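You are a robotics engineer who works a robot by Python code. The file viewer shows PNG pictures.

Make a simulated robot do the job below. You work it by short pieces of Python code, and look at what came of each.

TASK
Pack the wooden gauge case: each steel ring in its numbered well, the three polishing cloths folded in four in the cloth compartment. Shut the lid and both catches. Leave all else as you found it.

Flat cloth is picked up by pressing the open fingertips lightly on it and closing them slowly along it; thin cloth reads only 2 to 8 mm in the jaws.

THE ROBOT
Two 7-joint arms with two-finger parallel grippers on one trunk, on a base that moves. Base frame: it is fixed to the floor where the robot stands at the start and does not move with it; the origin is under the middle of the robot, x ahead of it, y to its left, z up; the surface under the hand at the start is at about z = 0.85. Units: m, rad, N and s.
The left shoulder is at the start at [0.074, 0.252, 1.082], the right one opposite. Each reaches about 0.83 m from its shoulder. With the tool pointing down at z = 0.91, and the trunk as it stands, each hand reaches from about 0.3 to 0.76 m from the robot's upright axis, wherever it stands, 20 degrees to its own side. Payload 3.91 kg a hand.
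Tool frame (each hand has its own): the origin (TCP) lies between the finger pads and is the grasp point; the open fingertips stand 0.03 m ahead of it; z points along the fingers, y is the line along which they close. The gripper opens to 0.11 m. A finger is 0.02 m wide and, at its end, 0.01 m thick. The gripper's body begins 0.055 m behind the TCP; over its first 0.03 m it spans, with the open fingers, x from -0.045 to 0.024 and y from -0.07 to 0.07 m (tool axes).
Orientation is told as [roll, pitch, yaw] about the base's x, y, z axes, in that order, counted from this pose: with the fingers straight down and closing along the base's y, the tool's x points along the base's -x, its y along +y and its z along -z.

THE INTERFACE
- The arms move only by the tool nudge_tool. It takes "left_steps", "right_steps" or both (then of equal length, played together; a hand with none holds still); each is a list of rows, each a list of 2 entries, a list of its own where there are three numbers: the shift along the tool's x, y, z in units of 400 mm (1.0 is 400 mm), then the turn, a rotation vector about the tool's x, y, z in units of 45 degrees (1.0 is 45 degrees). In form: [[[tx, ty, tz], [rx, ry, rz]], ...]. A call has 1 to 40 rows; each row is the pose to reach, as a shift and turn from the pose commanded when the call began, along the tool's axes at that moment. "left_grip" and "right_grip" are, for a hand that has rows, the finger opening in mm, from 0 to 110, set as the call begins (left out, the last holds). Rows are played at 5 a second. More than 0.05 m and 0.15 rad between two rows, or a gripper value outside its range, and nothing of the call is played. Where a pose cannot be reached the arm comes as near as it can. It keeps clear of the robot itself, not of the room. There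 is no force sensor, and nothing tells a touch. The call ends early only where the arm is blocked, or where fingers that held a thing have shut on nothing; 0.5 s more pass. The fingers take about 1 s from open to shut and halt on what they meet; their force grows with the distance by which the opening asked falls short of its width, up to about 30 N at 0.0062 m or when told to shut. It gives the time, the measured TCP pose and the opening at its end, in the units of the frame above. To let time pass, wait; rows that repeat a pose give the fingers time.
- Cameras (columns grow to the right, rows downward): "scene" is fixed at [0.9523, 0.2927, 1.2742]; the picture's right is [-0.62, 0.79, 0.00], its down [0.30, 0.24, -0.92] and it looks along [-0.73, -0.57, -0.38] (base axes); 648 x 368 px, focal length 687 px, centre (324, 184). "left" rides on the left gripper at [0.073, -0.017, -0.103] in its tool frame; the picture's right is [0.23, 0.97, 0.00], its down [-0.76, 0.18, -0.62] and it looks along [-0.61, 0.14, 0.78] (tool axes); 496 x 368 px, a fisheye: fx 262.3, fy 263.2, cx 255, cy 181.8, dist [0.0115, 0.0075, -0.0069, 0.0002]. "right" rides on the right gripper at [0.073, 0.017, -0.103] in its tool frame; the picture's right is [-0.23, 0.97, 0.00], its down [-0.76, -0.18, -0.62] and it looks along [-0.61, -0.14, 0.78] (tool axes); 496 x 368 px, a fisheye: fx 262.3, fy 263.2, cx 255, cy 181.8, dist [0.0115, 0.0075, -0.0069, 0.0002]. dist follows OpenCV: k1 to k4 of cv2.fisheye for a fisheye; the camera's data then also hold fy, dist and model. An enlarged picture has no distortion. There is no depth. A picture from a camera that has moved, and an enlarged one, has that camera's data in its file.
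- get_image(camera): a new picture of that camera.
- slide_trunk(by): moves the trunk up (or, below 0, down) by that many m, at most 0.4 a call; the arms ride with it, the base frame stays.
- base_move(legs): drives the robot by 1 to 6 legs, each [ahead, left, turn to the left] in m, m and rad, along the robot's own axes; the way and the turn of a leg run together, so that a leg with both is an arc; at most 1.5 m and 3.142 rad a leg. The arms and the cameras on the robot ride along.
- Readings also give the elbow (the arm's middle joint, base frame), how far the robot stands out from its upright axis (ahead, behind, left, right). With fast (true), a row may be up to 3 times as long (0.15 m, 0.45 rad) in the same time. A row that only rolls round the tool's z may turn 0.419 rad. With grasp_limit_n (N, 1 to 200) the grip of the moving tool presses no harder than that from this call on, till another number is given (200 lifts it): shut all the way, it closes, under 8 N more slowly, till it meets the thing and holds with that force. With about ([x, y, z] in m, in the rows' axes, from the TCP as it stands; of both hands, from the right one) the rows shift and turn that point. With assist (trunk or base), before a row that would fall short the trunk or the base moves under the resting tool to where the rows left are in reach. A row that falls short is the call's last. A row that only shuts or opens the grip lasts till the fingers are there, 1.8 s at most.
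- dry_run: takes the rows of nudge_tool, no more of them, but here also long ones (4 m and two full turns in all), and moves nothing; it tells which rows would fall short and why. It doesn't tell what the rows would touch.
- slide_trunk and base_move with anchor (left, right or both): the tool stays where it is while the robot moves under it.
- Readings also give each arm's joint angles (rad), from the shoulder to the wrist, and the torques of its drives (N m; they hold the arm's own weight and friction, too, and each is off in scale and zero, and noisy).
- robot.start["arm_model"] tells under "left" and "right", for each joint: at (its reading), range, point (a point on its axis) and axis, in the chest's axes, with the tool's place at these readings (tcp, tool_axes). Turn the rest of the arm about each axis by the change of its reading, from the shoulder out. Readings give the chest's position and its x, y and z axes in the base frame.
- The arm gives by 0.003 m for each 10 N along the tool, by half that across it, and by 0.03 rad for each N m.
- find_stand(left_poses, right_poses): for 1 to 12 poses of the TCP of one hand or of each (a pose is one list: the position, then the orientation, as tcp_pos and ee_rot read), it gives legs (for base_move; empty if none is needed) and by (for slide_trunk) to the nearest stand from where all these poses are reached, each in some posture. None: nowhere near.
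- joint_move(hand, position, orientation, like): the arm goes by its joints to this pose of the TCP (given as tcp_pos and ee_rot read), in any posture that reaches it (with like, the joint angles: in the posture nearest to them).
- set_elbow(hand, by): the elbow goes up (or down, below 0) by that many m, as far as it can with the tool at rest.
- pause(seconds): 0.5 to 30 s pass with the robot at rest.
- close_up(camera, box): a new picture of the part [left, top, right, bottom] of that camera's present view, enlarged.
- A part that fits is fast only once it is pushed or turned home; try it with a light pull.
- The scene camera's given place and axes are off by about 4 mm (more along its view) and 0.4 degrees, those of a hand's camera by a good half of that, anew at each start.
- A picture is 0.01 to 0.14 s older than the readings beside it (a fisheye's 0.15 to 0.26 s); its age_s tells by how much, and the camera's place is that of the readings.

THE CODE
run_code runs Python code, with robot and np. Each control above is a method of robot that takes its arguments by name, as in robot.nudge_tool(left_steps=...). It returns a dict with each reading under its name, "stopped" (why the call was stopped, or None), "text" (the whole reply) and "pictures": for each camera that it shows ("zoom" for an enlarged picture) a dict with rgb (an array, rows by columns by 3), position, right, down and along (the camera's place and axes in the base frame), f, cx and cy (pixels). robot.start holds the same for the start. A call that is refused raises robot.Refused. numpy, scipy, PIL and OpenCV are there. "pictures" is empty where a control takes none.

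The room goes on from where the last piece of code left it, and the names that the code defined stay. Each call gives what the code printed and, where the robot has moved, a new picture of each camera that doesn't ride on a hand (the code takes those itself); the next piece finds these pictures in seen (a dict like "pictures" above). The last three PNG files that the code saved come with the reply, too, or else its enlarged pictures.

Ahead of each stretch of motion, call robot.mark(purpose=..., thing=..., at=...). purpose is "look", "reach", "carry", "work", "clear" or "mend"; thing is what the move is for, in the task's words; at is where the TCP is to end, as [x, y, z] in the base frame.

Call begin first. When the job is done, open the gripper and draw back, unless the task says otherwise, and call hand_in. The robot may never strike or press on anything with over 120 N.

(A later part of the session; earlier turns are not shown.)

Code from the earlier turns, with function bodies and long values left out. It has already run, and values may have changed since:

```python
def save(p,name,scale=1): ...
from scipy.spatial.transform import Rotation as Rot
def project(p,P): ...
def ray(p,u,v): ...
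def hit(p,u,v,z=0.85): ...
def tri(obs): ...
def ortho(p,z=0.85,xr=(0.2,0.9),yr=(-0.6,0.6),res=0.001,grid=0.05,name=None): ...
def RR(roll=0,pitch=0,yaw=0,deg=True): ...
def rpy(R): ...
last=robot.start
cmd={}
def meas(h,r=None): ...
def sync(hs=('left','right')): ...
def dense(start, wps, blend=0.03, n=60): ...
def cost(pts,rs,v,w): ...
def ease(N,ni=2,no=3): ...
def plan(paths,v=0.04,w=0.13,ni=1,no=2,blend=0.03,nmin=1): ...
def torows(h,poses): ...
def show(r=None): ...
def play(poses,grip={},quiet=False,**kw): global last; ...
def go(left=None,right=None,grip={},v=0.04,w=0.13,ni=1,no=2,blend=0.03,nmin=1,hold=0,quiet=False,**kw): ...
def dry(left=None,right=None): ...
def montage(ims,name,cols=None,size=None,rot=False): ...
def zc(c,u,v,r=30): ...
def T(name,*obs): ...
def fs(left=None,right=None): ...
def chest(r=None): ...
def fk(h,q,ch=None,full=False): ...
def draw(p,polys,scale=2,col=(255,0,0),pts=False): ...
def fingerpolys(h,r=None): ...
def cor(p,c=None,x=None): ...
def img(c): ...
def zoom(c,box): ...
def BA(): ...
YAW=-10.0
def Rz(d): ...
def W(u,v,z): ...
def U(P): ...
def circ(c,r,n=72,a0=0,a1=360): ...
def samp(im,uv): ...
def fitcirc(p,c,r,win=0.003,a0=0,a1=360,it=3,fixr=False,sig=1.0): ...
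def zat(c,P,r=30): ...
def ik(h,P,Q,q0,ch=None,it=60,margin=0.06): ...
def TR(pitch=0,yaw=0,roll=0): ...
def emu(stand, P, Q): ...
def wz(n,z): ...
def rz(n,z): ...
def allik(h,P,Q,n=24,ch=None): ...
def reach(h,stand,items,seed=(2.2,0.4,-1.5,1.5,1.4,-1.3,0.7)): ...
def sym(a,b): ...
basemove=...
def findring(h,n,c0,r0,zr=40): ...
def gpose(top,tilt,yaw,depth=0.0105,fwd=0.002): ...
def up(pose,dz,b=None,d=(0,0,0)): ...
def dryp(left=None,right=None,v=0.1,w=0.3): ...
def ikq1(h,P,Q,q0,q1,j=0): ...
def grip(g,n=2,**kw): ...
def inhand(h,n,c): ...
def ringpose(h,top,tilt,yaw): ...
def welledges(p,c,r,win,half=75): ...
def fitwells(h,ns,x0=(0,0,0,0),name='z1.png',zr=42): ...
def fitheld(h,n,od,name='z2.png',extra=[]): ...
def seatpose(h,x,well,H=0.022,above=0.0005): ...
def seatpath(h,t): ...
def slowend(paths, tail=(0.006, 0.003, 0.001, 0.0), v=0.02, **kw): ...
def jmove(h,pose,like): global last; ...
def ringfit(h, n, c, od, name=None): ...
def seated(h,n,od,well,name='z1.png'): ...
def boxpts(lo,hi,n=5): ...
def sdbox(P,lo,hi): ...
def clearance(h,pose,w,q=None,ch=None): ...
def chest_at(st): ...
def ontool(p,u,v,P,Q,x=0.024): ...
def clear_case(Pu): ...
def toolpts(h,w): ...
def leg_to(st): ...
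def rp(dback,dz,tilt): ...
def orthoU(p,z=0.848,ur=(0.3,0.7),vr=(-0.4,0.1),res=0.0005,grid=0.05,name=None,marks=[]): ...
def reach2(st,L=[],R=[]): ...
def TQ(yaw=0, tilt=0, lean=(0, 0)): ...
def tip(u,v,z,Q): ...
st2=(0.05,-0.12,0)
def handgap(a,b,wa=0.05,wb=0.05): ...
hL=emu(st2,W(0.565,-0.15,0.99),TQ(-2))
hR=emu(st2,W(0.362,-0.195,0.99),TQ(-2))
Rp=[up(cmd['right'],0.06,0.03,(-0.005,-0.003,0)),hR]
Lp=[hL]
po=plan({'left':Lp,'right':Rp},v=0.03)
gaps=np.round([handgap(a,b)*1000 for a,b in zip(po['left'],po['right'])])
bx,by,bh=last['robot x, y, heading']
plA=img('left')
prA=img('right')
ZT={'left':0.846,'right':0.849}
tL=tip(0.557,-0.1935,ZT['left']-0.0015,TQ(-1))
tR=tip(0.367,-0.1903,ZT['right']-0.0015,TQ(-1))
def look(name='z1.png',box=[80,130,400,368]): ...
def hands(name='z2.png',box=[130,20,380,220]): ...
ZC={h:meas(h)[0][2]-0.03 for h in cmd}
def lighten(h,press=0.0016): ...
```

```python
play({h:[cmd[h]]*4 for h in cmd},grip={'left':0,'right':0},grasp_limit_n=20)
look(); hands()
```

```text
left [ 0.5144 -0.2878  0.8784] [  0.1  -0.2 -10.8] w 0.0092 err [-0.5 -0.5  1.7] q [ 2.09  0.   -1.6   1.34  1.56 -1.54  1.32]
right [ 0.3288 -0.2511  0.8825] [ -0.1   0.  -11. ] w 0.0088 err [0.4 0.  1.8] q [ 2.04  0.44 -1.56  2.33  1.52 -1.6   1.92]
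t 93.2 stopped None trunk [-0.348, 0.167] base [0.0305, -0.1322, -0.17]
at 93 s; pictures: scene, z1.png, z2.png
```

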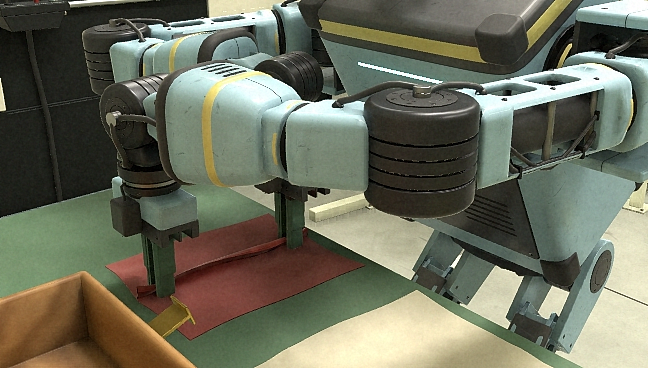

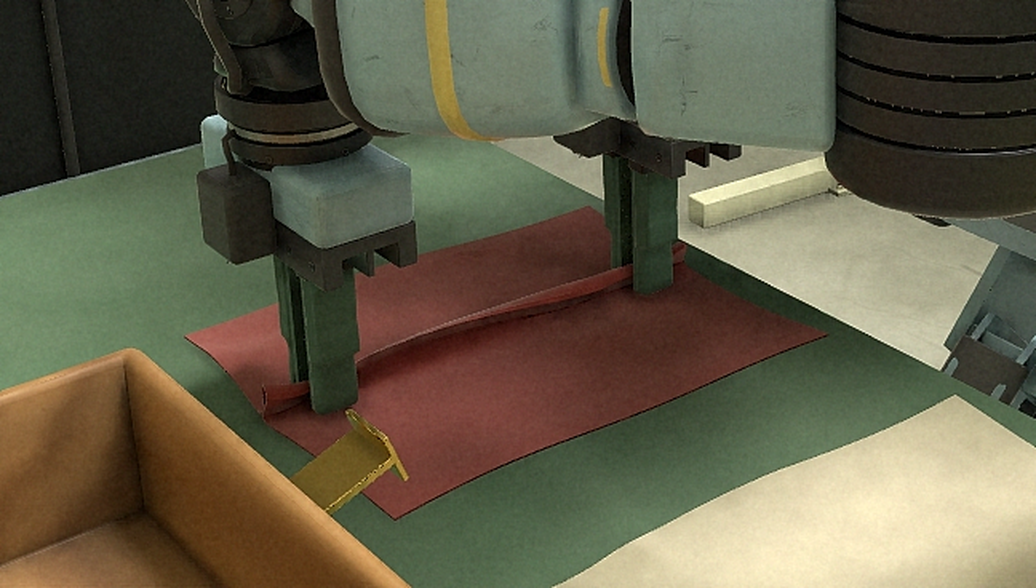

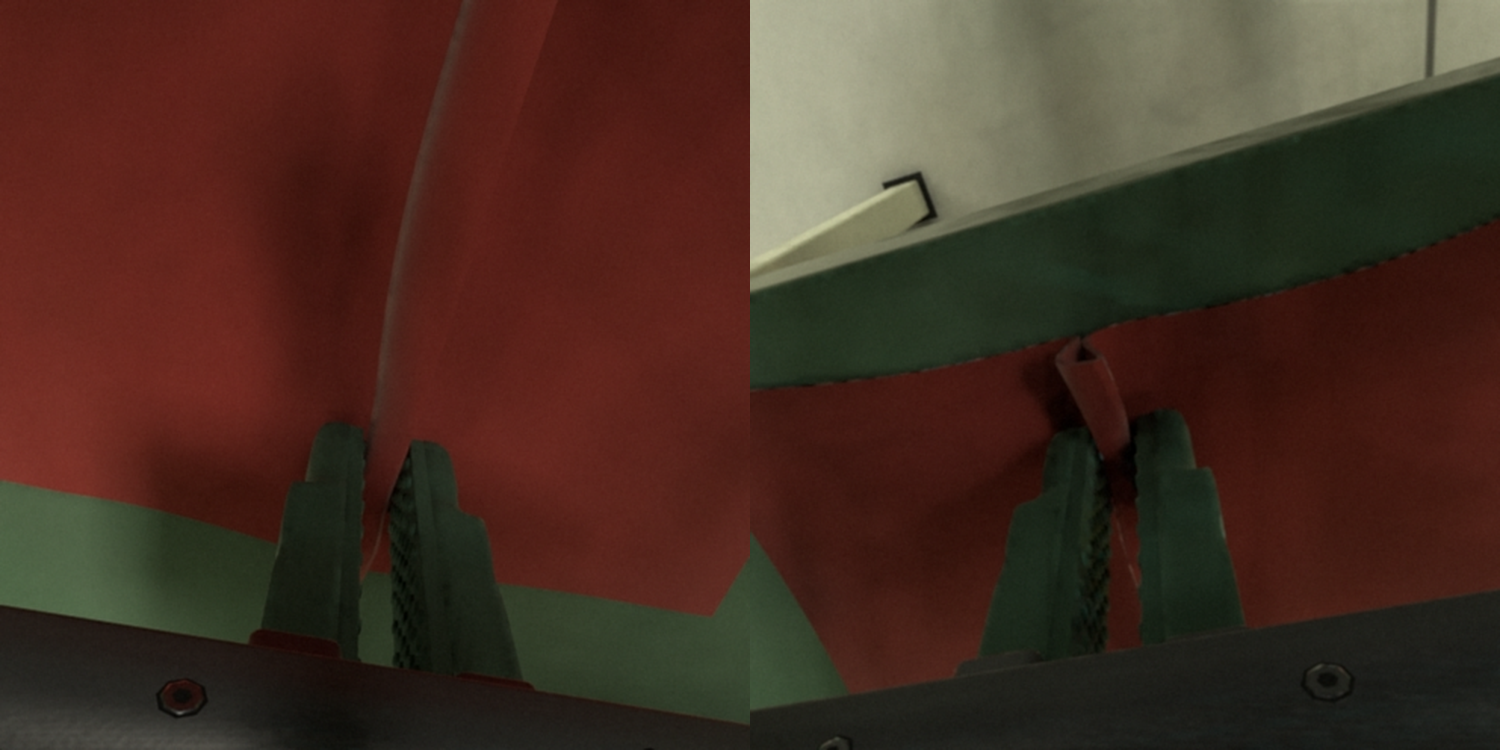

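```python
base={h:(cmd[h][0]+[0,0,0.0016],cmd[h][1]) for h in cmd}   # poses with the tips just on the cloth
def off(h,du,dv,dz,roll=0,b=None):
    P,Q=base[h]; t=P+0.03*Q[:,2]+W(du,dv,dz); Q2=Rot.from_rotvec(W(np.radians(roll),0,0)).as_matrix()@Q
    return (t-0.03*Q2[:,2],Q2) if b is None else (t-0.03*Q2[:,2],Q2,b)
pp={h:[off(h,0,0,0.05,b=0.04),off(h,0,0.08,0.122)] for h in cmd}
po=plan(pp,v=0.02,ni=2,no=3)
for h in po: po[h]=[cmd[h]]*2+po[h]
robot.mark(purpose='work',thing='red polishing cloth: fold in half',at=off('left',0,-0.03,0.005)[0].round(4).tolist())
play(po,grip={'left':0,'right':0},grasp_limit_n=200)
look(box=[60,60,400,368]); hands(box=[60,0,440,260])
```

```text
left [ 0.5286 -0.208   0.9996] [  0.1  -0.2 -11.2] w 0.008 err [-0.2  0.5 -0.7] q [ 2.26  0.22 -1.46  1.52  1.71 -1.72  1.29]
right [ 0.3428 -0.1719  1.0045] [ -0.2  -0.2 -11. ] w 0.0024 err [0.5 0.5 0.2] q [ 2.27  0.16 -1.35  2.07  1.83 -1.71  1.97]
t 96.2 stopped None trunk [-0.348, 0.167] base [0.0305, -0.1322, -0.17]
at 98 s; pictures: scene, z1.png, z2.png
```

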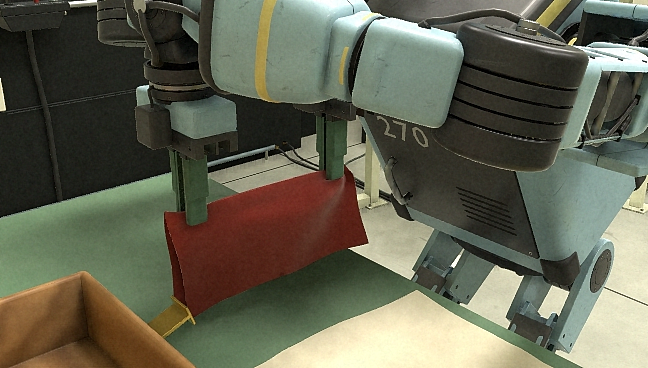

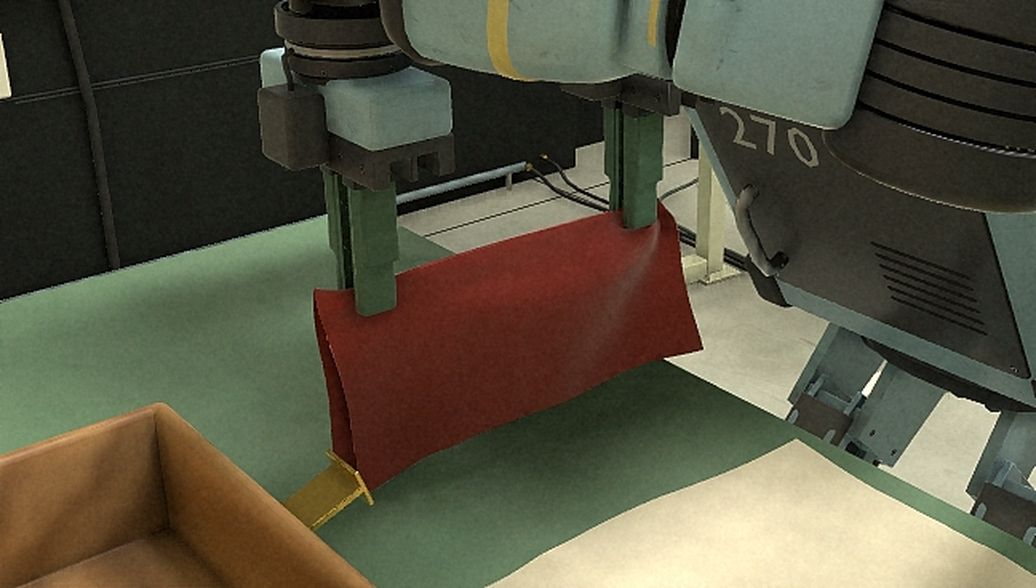

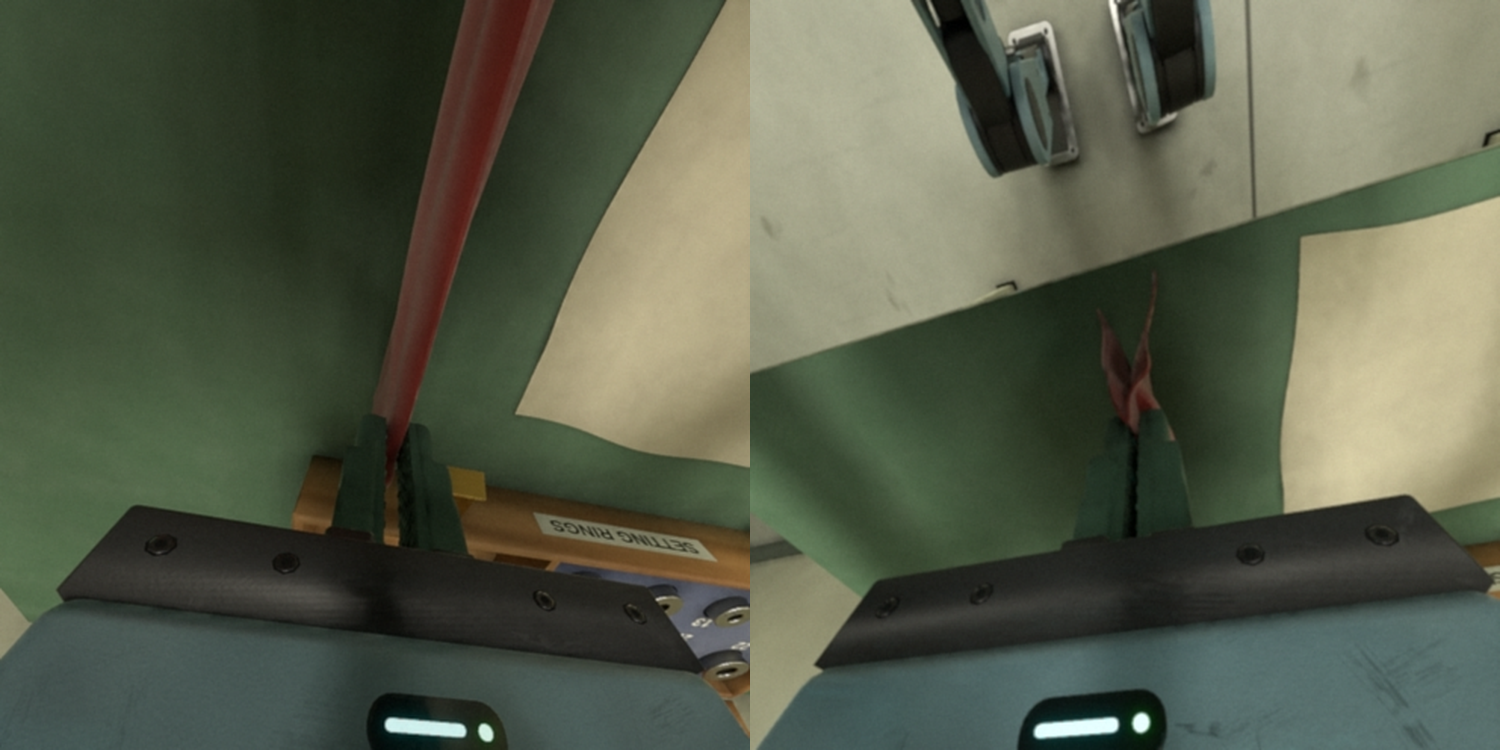

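```python
pp={h:[off(h,0,0.06,0.106,2,b=0.02),off(h,0,-0.048,0.014,15)] for h in cmd}
txt=dryp(pp['left'],pp['right'],v=0.02); print(txt)
if 'every row' in txt:
    go(pp['left'],pp['right'],v=0.014,ni=1,no=2)
    look(); hands(box=[60,0,440,260])
```

```text
left hand would fall short: row 8, 9 (row 8: the arm would meet the robot's body; short by 0.01 m and 0.017 rad; no clear posture reaches the last pose from here; it does with the base 0.1 m ahead and 0.0 to the left; it does with the tool turned by [-0.262, 0.052, 0.0] rad about the base axes; with assist the robot looks for a place from which the rows are in reach)
at 98 s; pictures: scene
```

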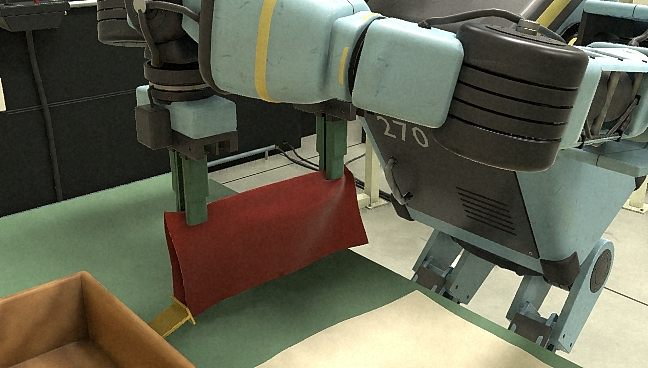

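```python
pp={h:[off(h,0,0.06,0.106,0,b=0.02),off(h,0,-0.045,0.014,3)] for h in cmd}
txt=dryp(pp['left'],pp['right'],v=0.02); print(txt)
if 'every row' in txt:
    go(pp['left'],pp['right'],v=0.014,ni=1,no=2)
    look(); hands(box=[60,0,440,260])
```

```text
every row is in reach
left [ 0.5063 -0.3332  0.8914] [  2.8   0.1 -11.2] w 0.008 err [-0.6 -0.1 -0.9] q [ 2.12 -0.18 -1.6   1.13  1.58 -1.6   1.28]
right [ 0.3203 -0.297   0.8957] [  2.7   0.  -10.9] w 0.0024 err [ 0.   0.  -0.6] q [ 2.04  0.64 -1.5   2.44  1.54 -1.59  1.82]
t 100.8 stopped None trunk [-0.348, 0.167] base [0.0305, -0.1322, -0.17]
at 101 s; pictures: scene, z1.png, z2.png
```

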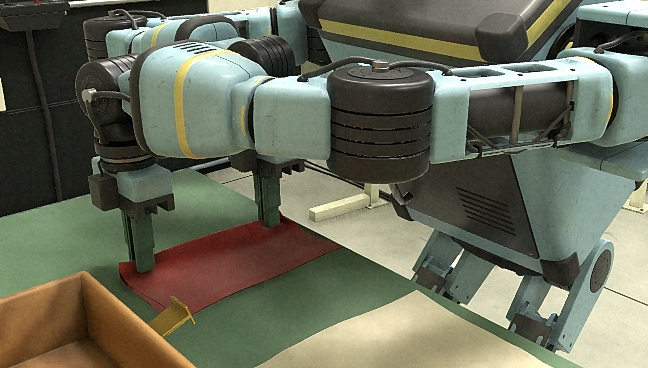

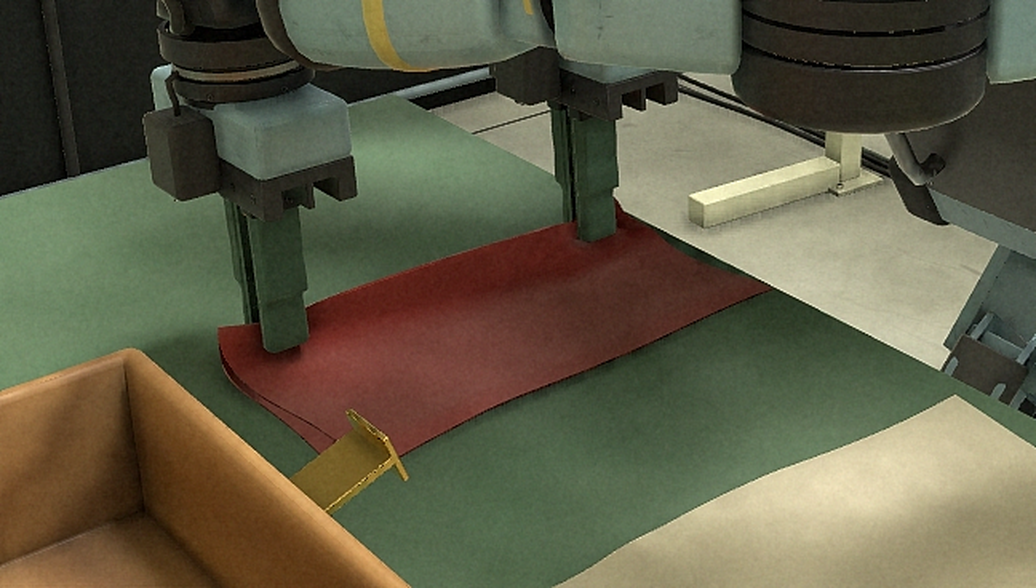

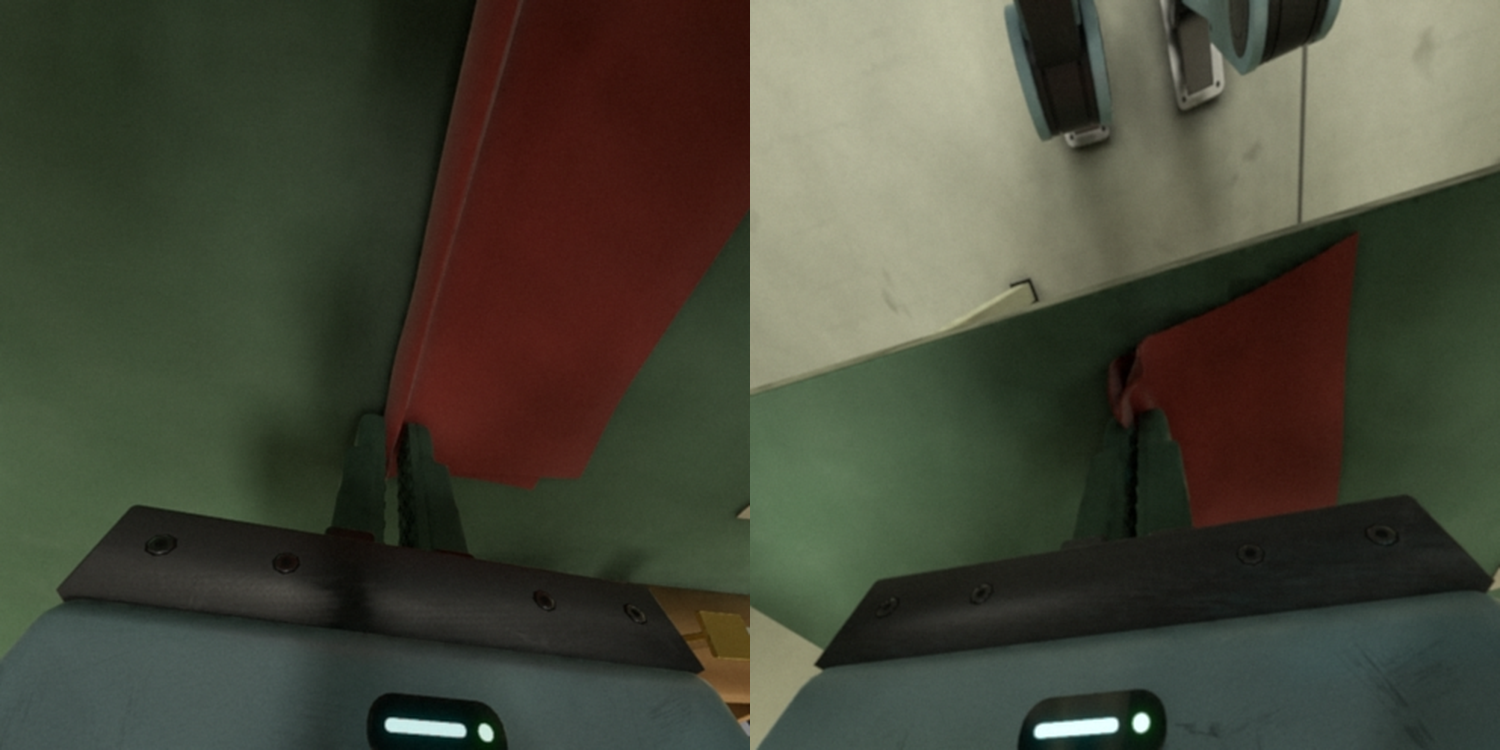

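```python
zl=zoom('left',[200,80,400,220]); zr=zoom('right',[220,40,400,220]); zs=zoom('scene',[100,190,360,340])
montage([orthoU(zl,z=0.848,ur=(0.48,0.64),vr=(-0.27,-0.07),res=0.0003,grid=0.02),orthoU(zr,z=0.852,ur=(0.30,0.46),vr=(-0.27,-0.07),res=0.0003,grid=0.02)],'z1.png')
orthoU(zs,z=0.849,ur=(0.3,0.64),vr=(-0.3,-0.05),res=0.0004,grid=0.02,name='z2.png')
```

```text
at 101 s; pictures: z1.png, z2.png
```

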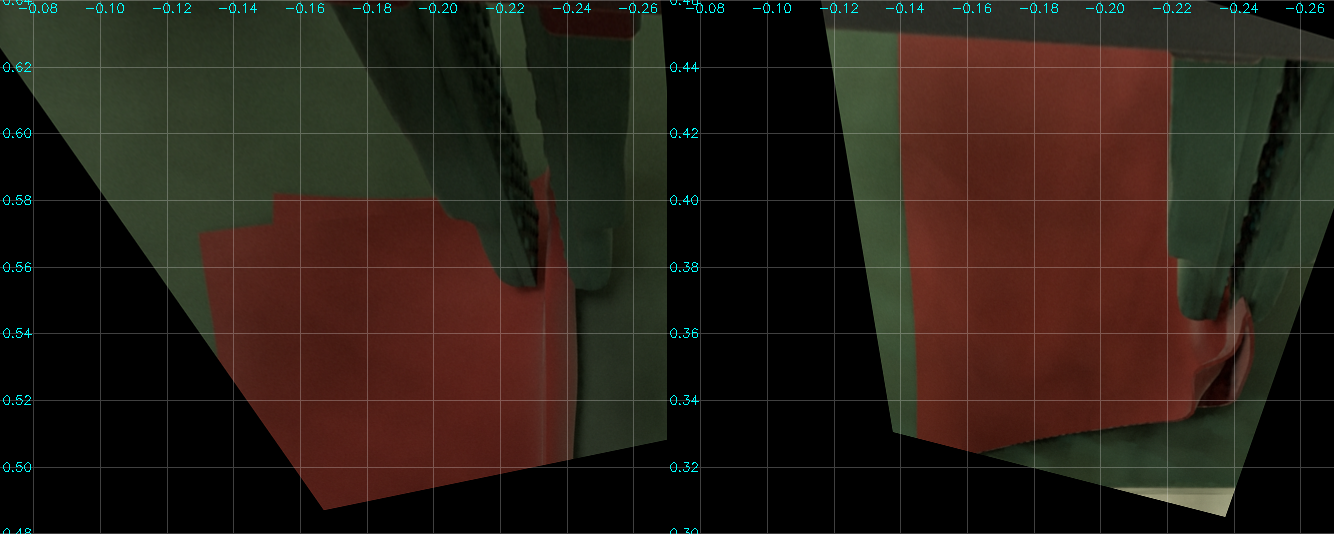

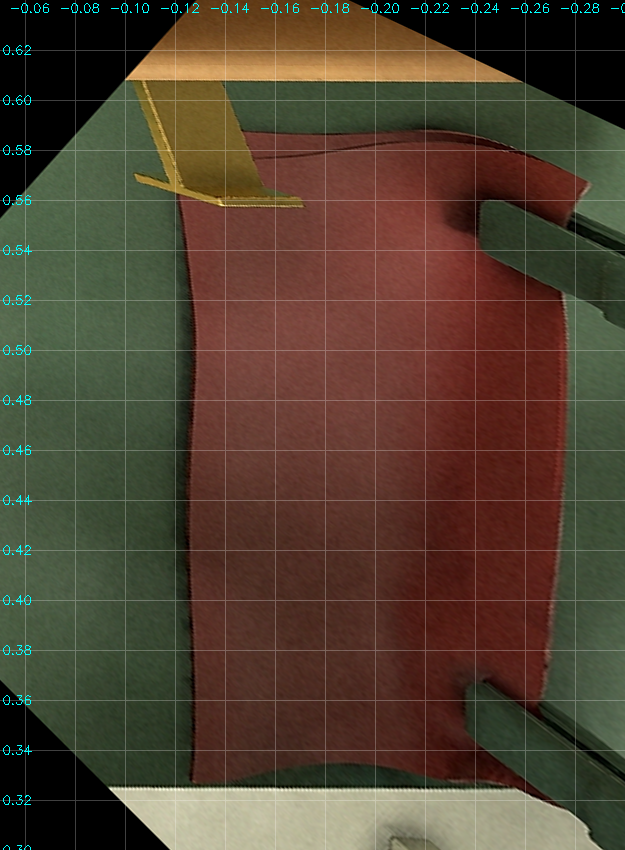

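```python
cL=cmd['left']; cR=cmd['right']
Ls=[off('left',0,-0.047,0.014,2),off('left',0,-0.048,0.012,0),off('left',0,-0.048,0.006,-2),off('left',0,-0.048,0.002,-3),off('left',0,-0.053,0.0018,-3),off('left',0,-0.059,0.0018,-3),off('left',0,-0.064,0.0018,-3)]
Rs=[off('right',0,-0.047,0.014,3),off('right',0,-0.05,0.016,3),off('right',0,-0.052,0.022,2),off('right',0,-0.053,0.032,1),off('right',0,-0.053,0.044,0),off('right',0,-0.053,0.054,0),off('right',0,-0.053,0.06,0)]
print(robot.dry_run(left_steps=torows('left',Ls),right_steps=torows('right',Rs))['text'])
play({'left':Ls,'right':Rs},grip={'left':30,'right':30})
look()
zl=zoom('left',[200,60,420,220]); orthoU(zl,z=0.848,ur=(0.48,0.64),vr=(-0.29,-0.09),res=0.0003,grid=0.02,name='z2.png')
hands('z3.png',box=[60,0,440,260])
```

```text
every row is in reach
left [ 0.5034 -0.349   0.8808] [ -2.8  -0.1 -11.1] w 0.03 err [-0.7 -0.2  0.7] q [ 2.08 -0.17 -1.57  1.13  1.55 -1.51  1.28]
right [ 0.3185 -0.3037  0.9424] [  0.1   0.  -10.9] w 0.0304 err [-0.7 -0.4  0.1] q [ 2.14  0.62 -1.41  2.43  1.72 -1.66  1.83]
t 102.5 stopped None trunk [-0.348, 0.167] base [0.0305, -0.1322, -0.17]
at 103 s; pictures: scene, z1.png, z2.png, z3.png
```

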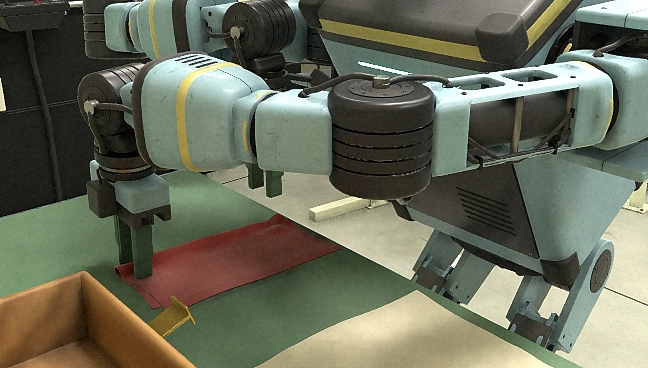

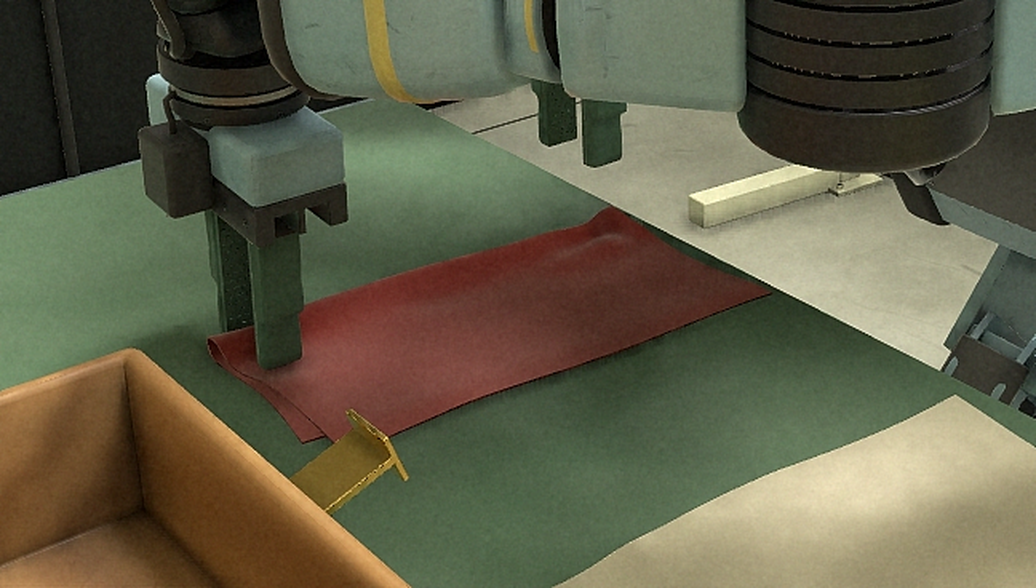

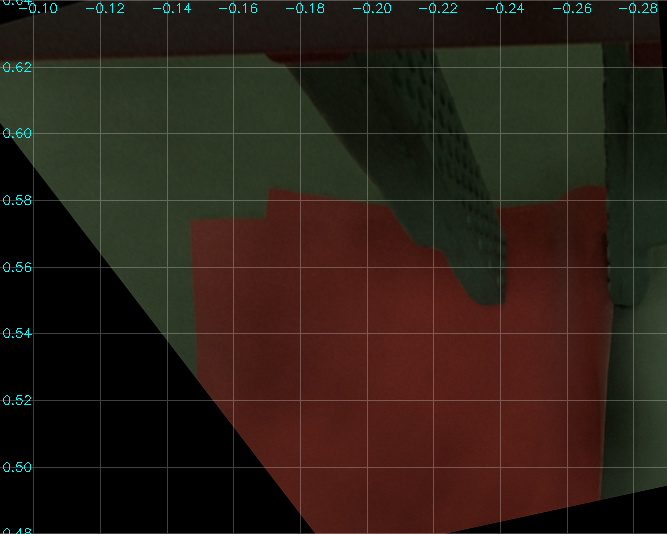

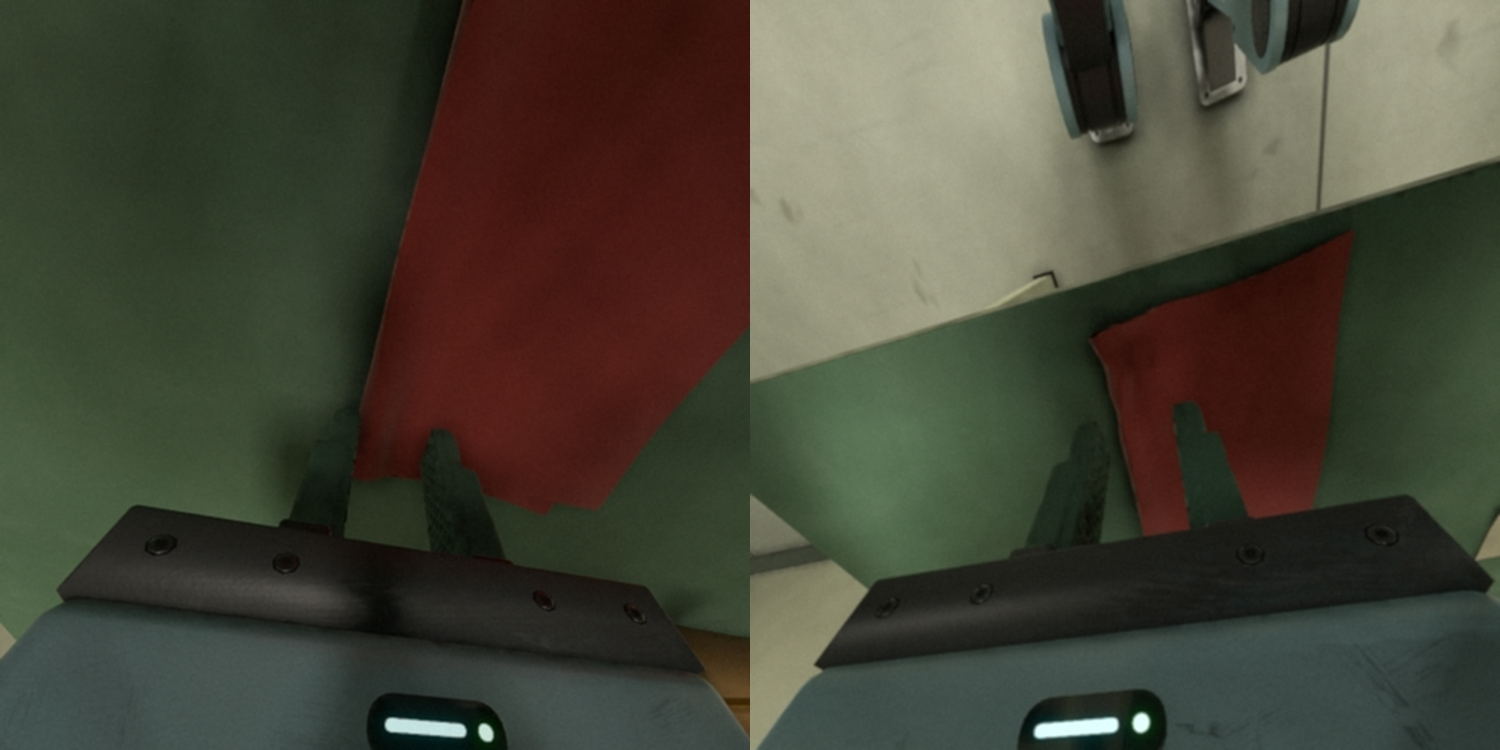

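```python
def rel(x,y,z,Q=None):
    bx,by,bh=last['robot x, y, heading']; Rb=Rz(np.degrees(bh)); return (Rb@[x,y,z]+[bx,by,0],Rb@(RR() if Q is None else Q))
hR=tip(0.45,-0.21,0.93,TQ(90)); hL=rel(0.40,0.22,1.0)
Lp=[up(cmd['left'],0.05,0.03),(W(0.56,-0.05,0.99),TQ(0),0.06),hL]; Rp=[(cmd['right'][0]+W(0.005,0,0.015),TQ(20),0.01),(cmd['right'][0]+W(0.02,0.005,0.02),TQ(50),0.02),hR]
po=plan({'left':Lp,'right':Rp},v=0.04); gaps=np.round([handgap(a,b)*1000 for a,b in zip(po['left'],po['right'])]); print(gaps)
txt=robot.dry_run(**{h+'_steps':torows(h,po[h]) for h in po})['text']; print(txt); assert 'every row' in txt and gaps.min()>30
robot.mark(purpose='reach',thing='red polishing cloth: middle of the strip',at=tip(0.45,-0.21,0.853,TQ(90))[0].round(4).tolist())
play(po,grip={'right':56})
zs=zoom('scene',[100,190,360,340]); prB=img('right')
montage([orthoU(zs,z=0.849,ur=(0.3,0.64),vr=(-0.33,-0.08),res=0.0004,grid=0.02),orthoU(prB,z=0.853,ur=(0.3,0.64),vr=(-0.33,-0.08),res=0.0004,grid=0.02)],'z2.png')
look()
```

```text
[ 48.  44.  41.  46.  58.  71.  90. 108. 125. 143. 155. 173. 186. 193.]
every row is in reach
left [0.4615 0.0169 1.    ] [-0.1 -0.1 -9.6] w 0.03 err [-0.5 -0.1  0. ] q [ 2.26  0.94 -1.39  2.2   1.83 -1.76  1.3 ]
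right [ 0.407  -0.2853  0.9597] [ 0.1  0.1 79.9] w 0.0564 err [ 0.3 -0.3 -0.3] q [ 2.1   0.5  -1.35  2.09  1.68 -1.76  0.04]
t 105.9 stopped None trunk [-0.348, 0.167] base [0.0305, -0.1322, -0.17]
at 106 s; pictures: scene, z2.png, z1.png
```

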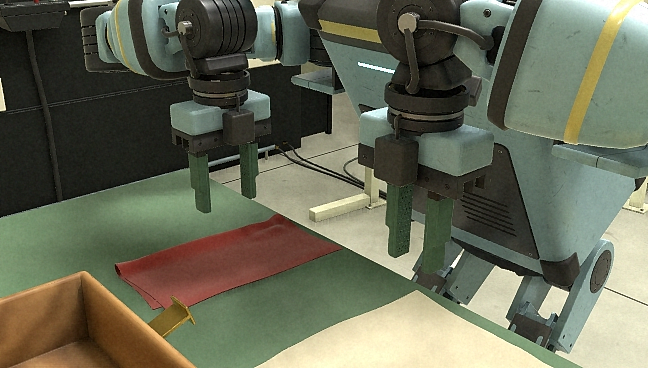

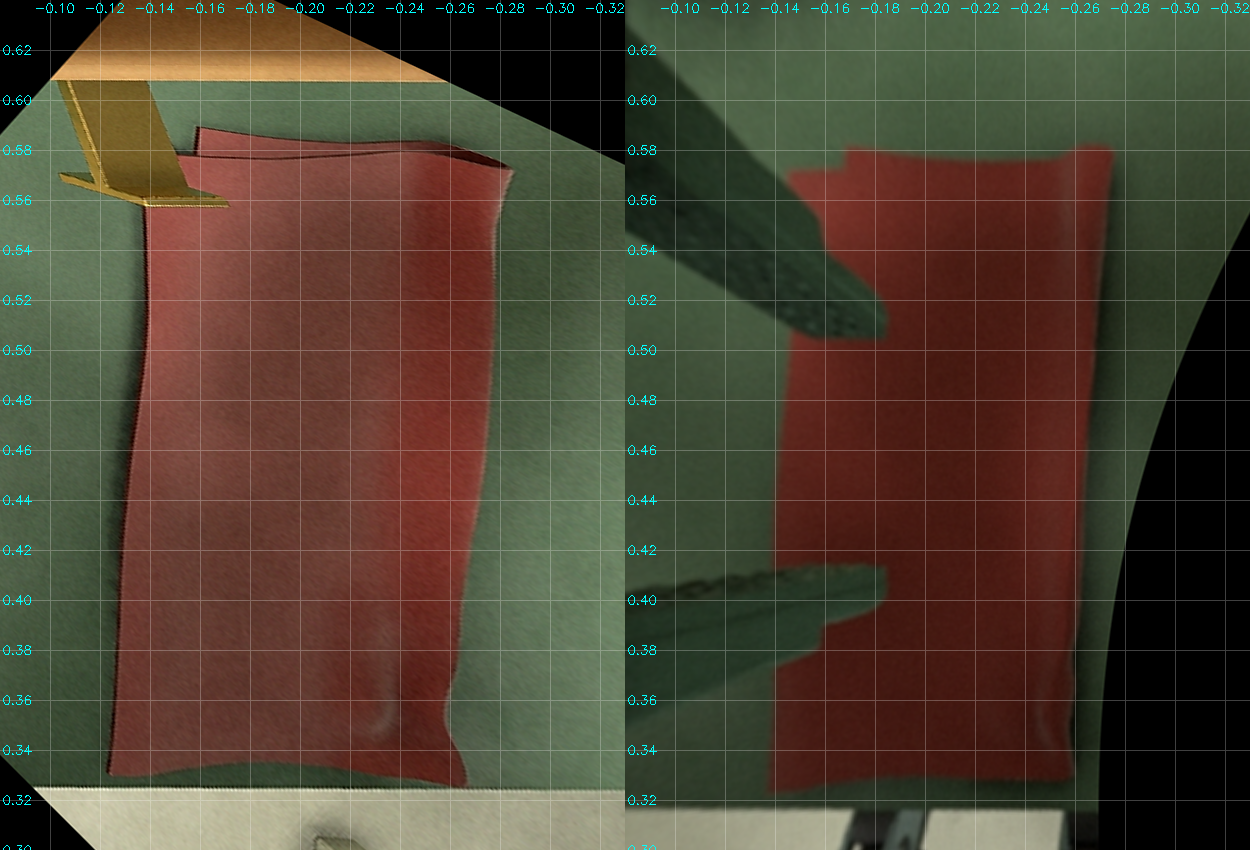

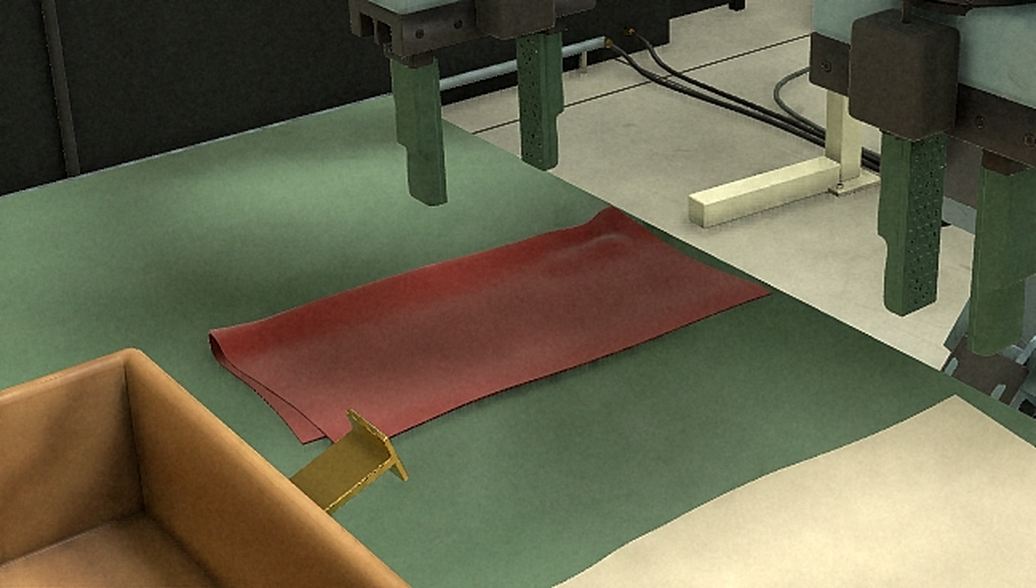

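```python
tR=tip(0.447,-0.209,0.8523,TQ(87))
slowend({'right':[up(tR,0.03,0.02),tR]},v=0.03,tail=(0.007,0.004,0.0015,0.0))
zc2=meas('right')[0][2]-0.03; print(zc2)
robot.mark(purpose='work',thing='red polishing cloth: pinch the middle of the strip',at=lighten('right')[0].round(4).tolist())
play({'right':[lighten('right')]*9},grip={'right':0},grasp_limit_n=12)
look(); save(zoom('right',[100,0,420,240]),'z2.png',2)
```

```text
left [0.4615 0.0168 1.0001] [-0.1 -0.1 -9.6] w 0.03 err [-0.5 -0.2  0.1] q [ 2.26  0.94 -1.39  2.19  1.83 -1.76  1.3 ]
right [ 0.4041 -0.2834  0.8835] [ 0.  -0.1 77.3] w 0.0564 err [0.2 0.  1.2] q [ 1.96  0.52 -1.45  2.12  1.49 -1.68  0.08]
t 107.5 stopped None trunk [-0.348, 0.167] base [0.0305, -0.1322, -0.17]
0.8534999999999999
left [0.4614 0.0168 1.0001] [-0.1 -0.1 -9.6] w 0.03 err [-0.6 -0.2  0.1] q [ 2.26  0.94 -1.39  2.2   1.83 -1.76  1.3 ]
right [ 0.4043 -0.2838  0.8836] [ 0.  -0.1 77. ] w 0.0032 err [ 0.4 -0.4  1.7] q [ 1.96  0.52 -1.45  2.12  1.49 -1.68  0.08]
t 112.5 stopped None trunk [-0.348, 0.167] base [0.0305, -0.1322, -0.17]
at 113 s; pictures: scene, z1.png, z2.png
```

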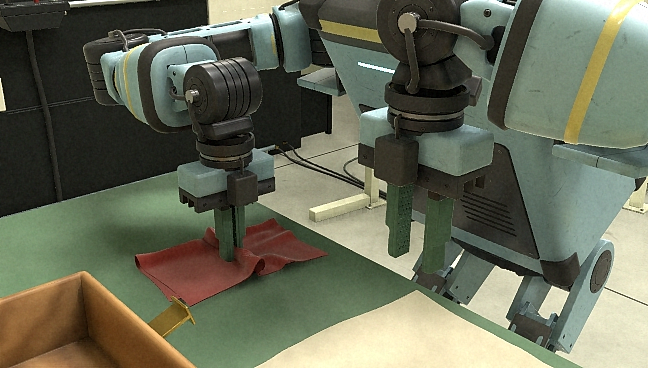

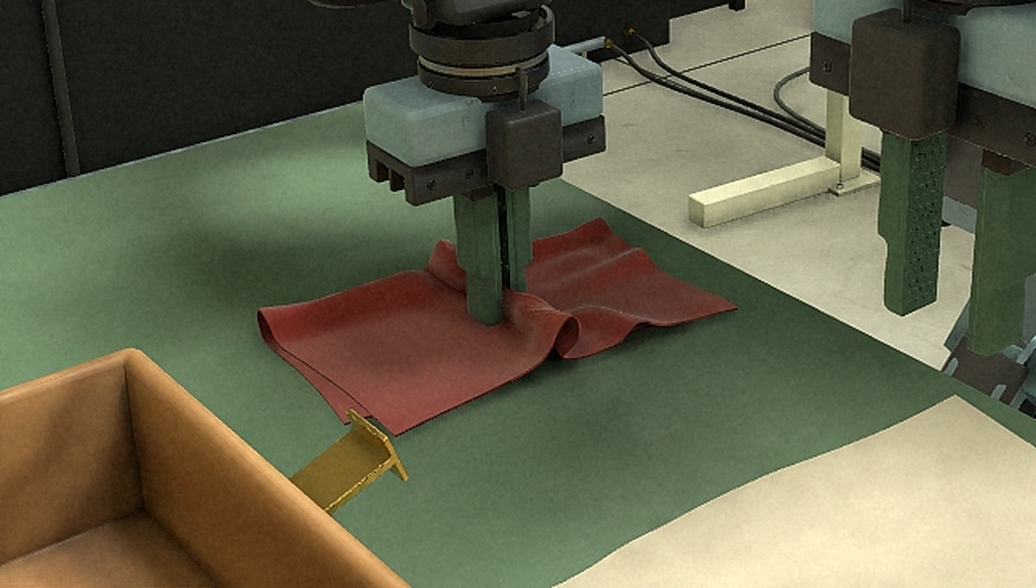

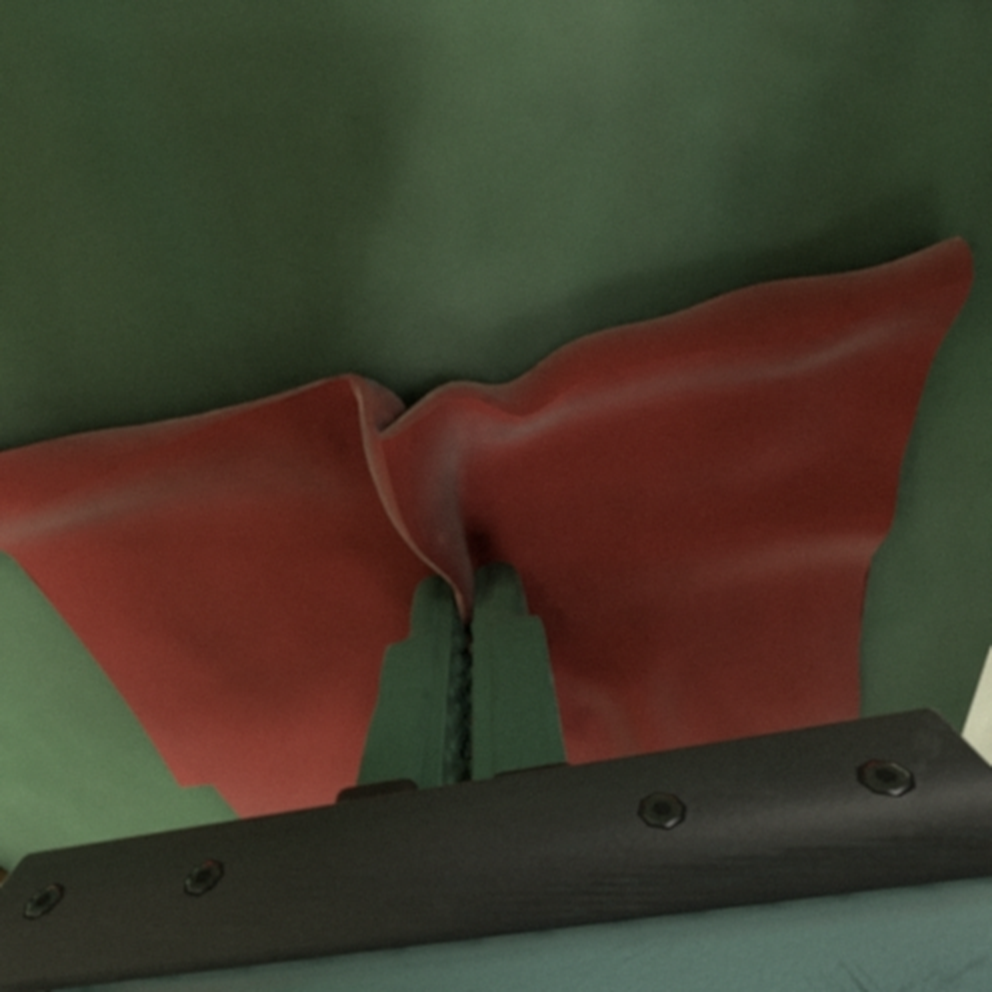

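```python
robot.mark(purpose='work',thing='red polishing cloth: fold in four',at=(cmd['right'][0]+[0,0,0.135]).round(4).tolist())
go(right=[up(cmd['right'],0.135)],v=0.02,ni=3,no=3,grip={'right':0},grasp_limit_n=200)
look(box=[60,80,400,368]); save(zoom('right',[100,0,420,240]),'z2.png',2)
```

```text
left [0.4616 0.0168 1.0002] [-0.1 -0.1 -9.6] w 0.03 err [-0.4 -0.2  0.2] q [ 2.26  0.94 -1.38  2.19  1.83 -1.76  1.3 ]
right [ 0.404  -0.2837  1.0172] [ 0.  -0.1 77. ] w 0.0032 err [ 0.1 -0.3  0.3] q [ 2.31  0.5  -1.39  2.05  1.86 -1.74  0.07]
t 114.9 stopped None trunk [-0.348, 0.167] base [0.0305, -0.1322, -0.17]
at 115 s; pictures: scene, z1.png, z2.png
```

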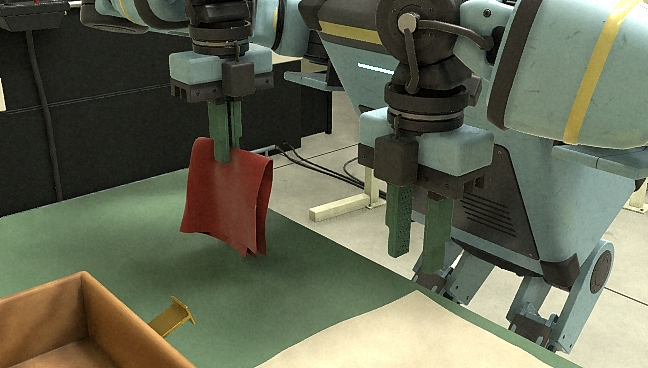

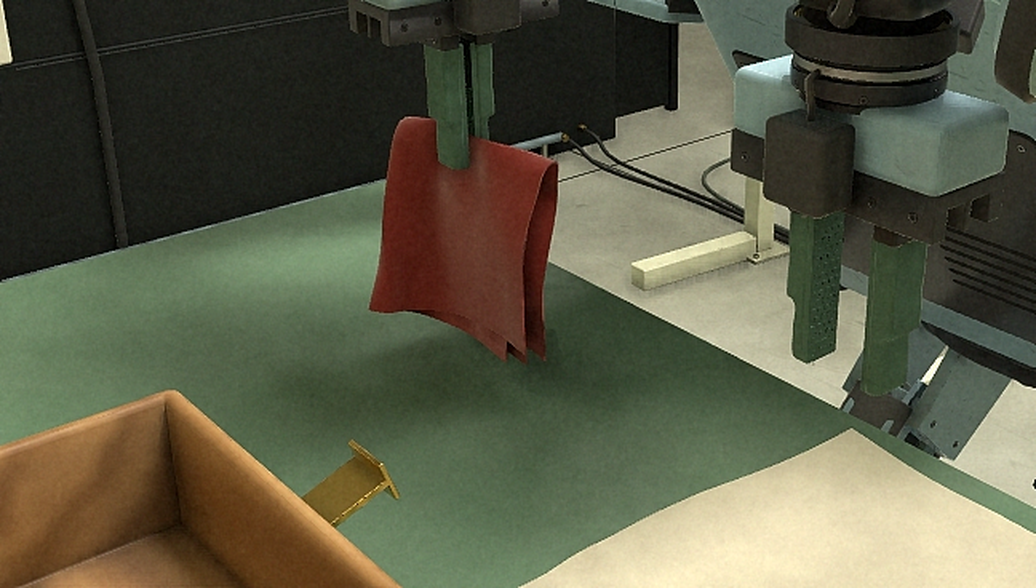

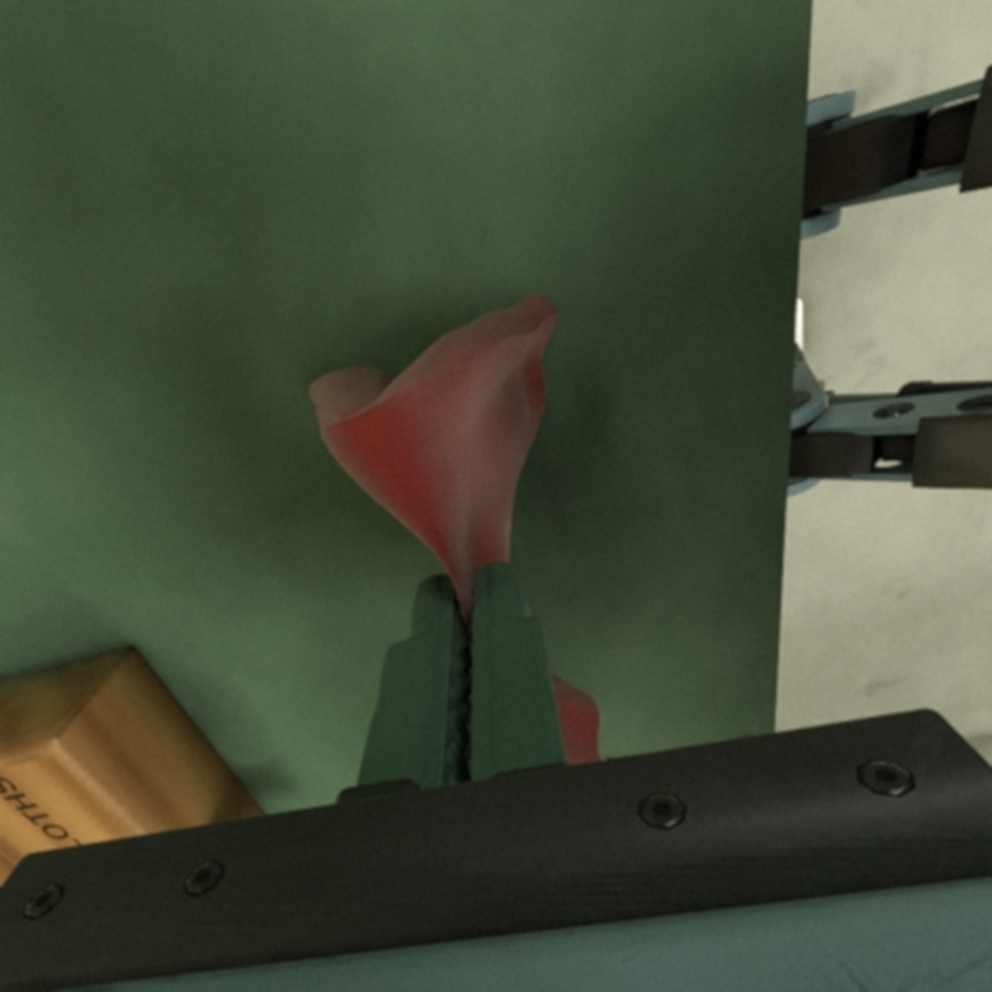

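```python
zr=zoom('right',[100,0,420,240]); zs=zoom('scene',[60,80,400,368]); P,Q=meas('right'); tp=U(P+0.03*Q[:,2]); print('tip',tp)
X,e=tri([(zr,318/2,385/2),(zs,372/1.6,310/1.6)]); print('far tube end',U(X)-tp,e)
for z in (-0.1,-0.09,-0.06): print(z,'near tube',U(hit(zr,540/2,300/2,tp[2]+z))-tp)
for nm,(a,b) in dict(c1=(506,360),c2=(525,362),c3=(546,360),top=(555,160),topR=(405,118)).items():
    d=U(ray(zs,a/1.6,b/1.6)); o=U(zs['position']); t=(tp[0]+0.005-o[0])/d[0]; print(nm,np.round(o+t*d-tp,3))
z=zoom('scene',[165,120,295,270]); save(z,'z1.png',1.5)
for st in ((0.055,0.03,15),(0.06,0.02,18),(0.10,0.05,15)):
    print(st,reach2(st,L=[('near',*tip(0.367,0.11,0.85,TQ())),('nearup',*tip(0.367,0.05,0.97,TQ())),('lay',*tip(0.367,0.17,0.86,TQ()))],
      R=[('far',*tip(0.557,0.11,0.85,TQ())),('lay',*tip(0.557,0.17,0.86,TQ())),('a',*tip(0.76,0.02,1.05,TQ(0,0,(0,15)))),('b',*tip(0.76,-0.10,0.88,TQ(0,0,(0,15)))),('c',*tip(0.76,-0.11,1.05,TQ(0,0,(0,-15)))),('d',*tip(0.76,0.0,0.88,TQ(0,0,(0,-15))))]))
```

```text
tip [ 0.44712945 -0.20917618  0.98720006]
far tube end [ 0.04464922 -0.04473312 -0.10810327] [array([-0., -0.]), array([0., 0.])]
-0.1 near tube [-0.03800613 -0.04795289 -0.1       ]
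-0.09 near tube [-0.03732263 -0.0488987  -0.09      ]
-0.06 near tube [-0.03527212 -0.05173611 -0.06      ]
c1 [ 0.005  0.042 -0.123]
c2 [ 0.005  0.061 -0.116]
c3 [ 0.005  0.082 -0.107]
top [0.005 0.096 0.022]
topR [ 0.005 -0.054  0.008]
(0.055, 0.03, 15) l.near:ok(0.2,2.2,1.7) l.nearup:ok(0.0,2.0,1.7) l.lay:ok(0.4,2.3,1.6) r.far:ok(0.4,1.6,1.6) r.lay:ok(0.2,1.4,1.5) r.a:ok(0.3,0.7,0.7) r.b:ok(0.7,1.1,0.7) r.c:ok(0.4,0.8,0.6) r.d:ok(0.2,0.7,0.7)
(0.06, 0.02, 18) l.near:ok(0.2,2.1,1.6) l.nearup:ok(0.0,2.0,1.6) l.lay:ok(0.4,2.2,1.5) r.far:ok(0.4,1.7,1.6) r.lay:ok(0.2,1.5,1.6) r.a:ok(0.4,0.9,0.8) r.b:ok(0.8,1.2,0.7) r.c:ok(0.5,0.9,0.7) r.d:ok(0.3,0.8,0.8)
(0.1, 0.05, 15) l.near:ok(0.1,2.2,1.8) l.nearup:ok(-0.0,2.0,1.8) l.lay:ok(0.4,2.4,1.8) r.far:ok(0.4,1.9,1.7) r.lay:ok(0.2,1.7,1.7) r.a:ok(0.5,1.1,0.9) r.b:ok(0.9,1.4,0.8) r.c:ok(0.6,1.2,0.8) r.d:ok(0.4,1.1,1.0)
at 115 s; pictures: z1.png
```

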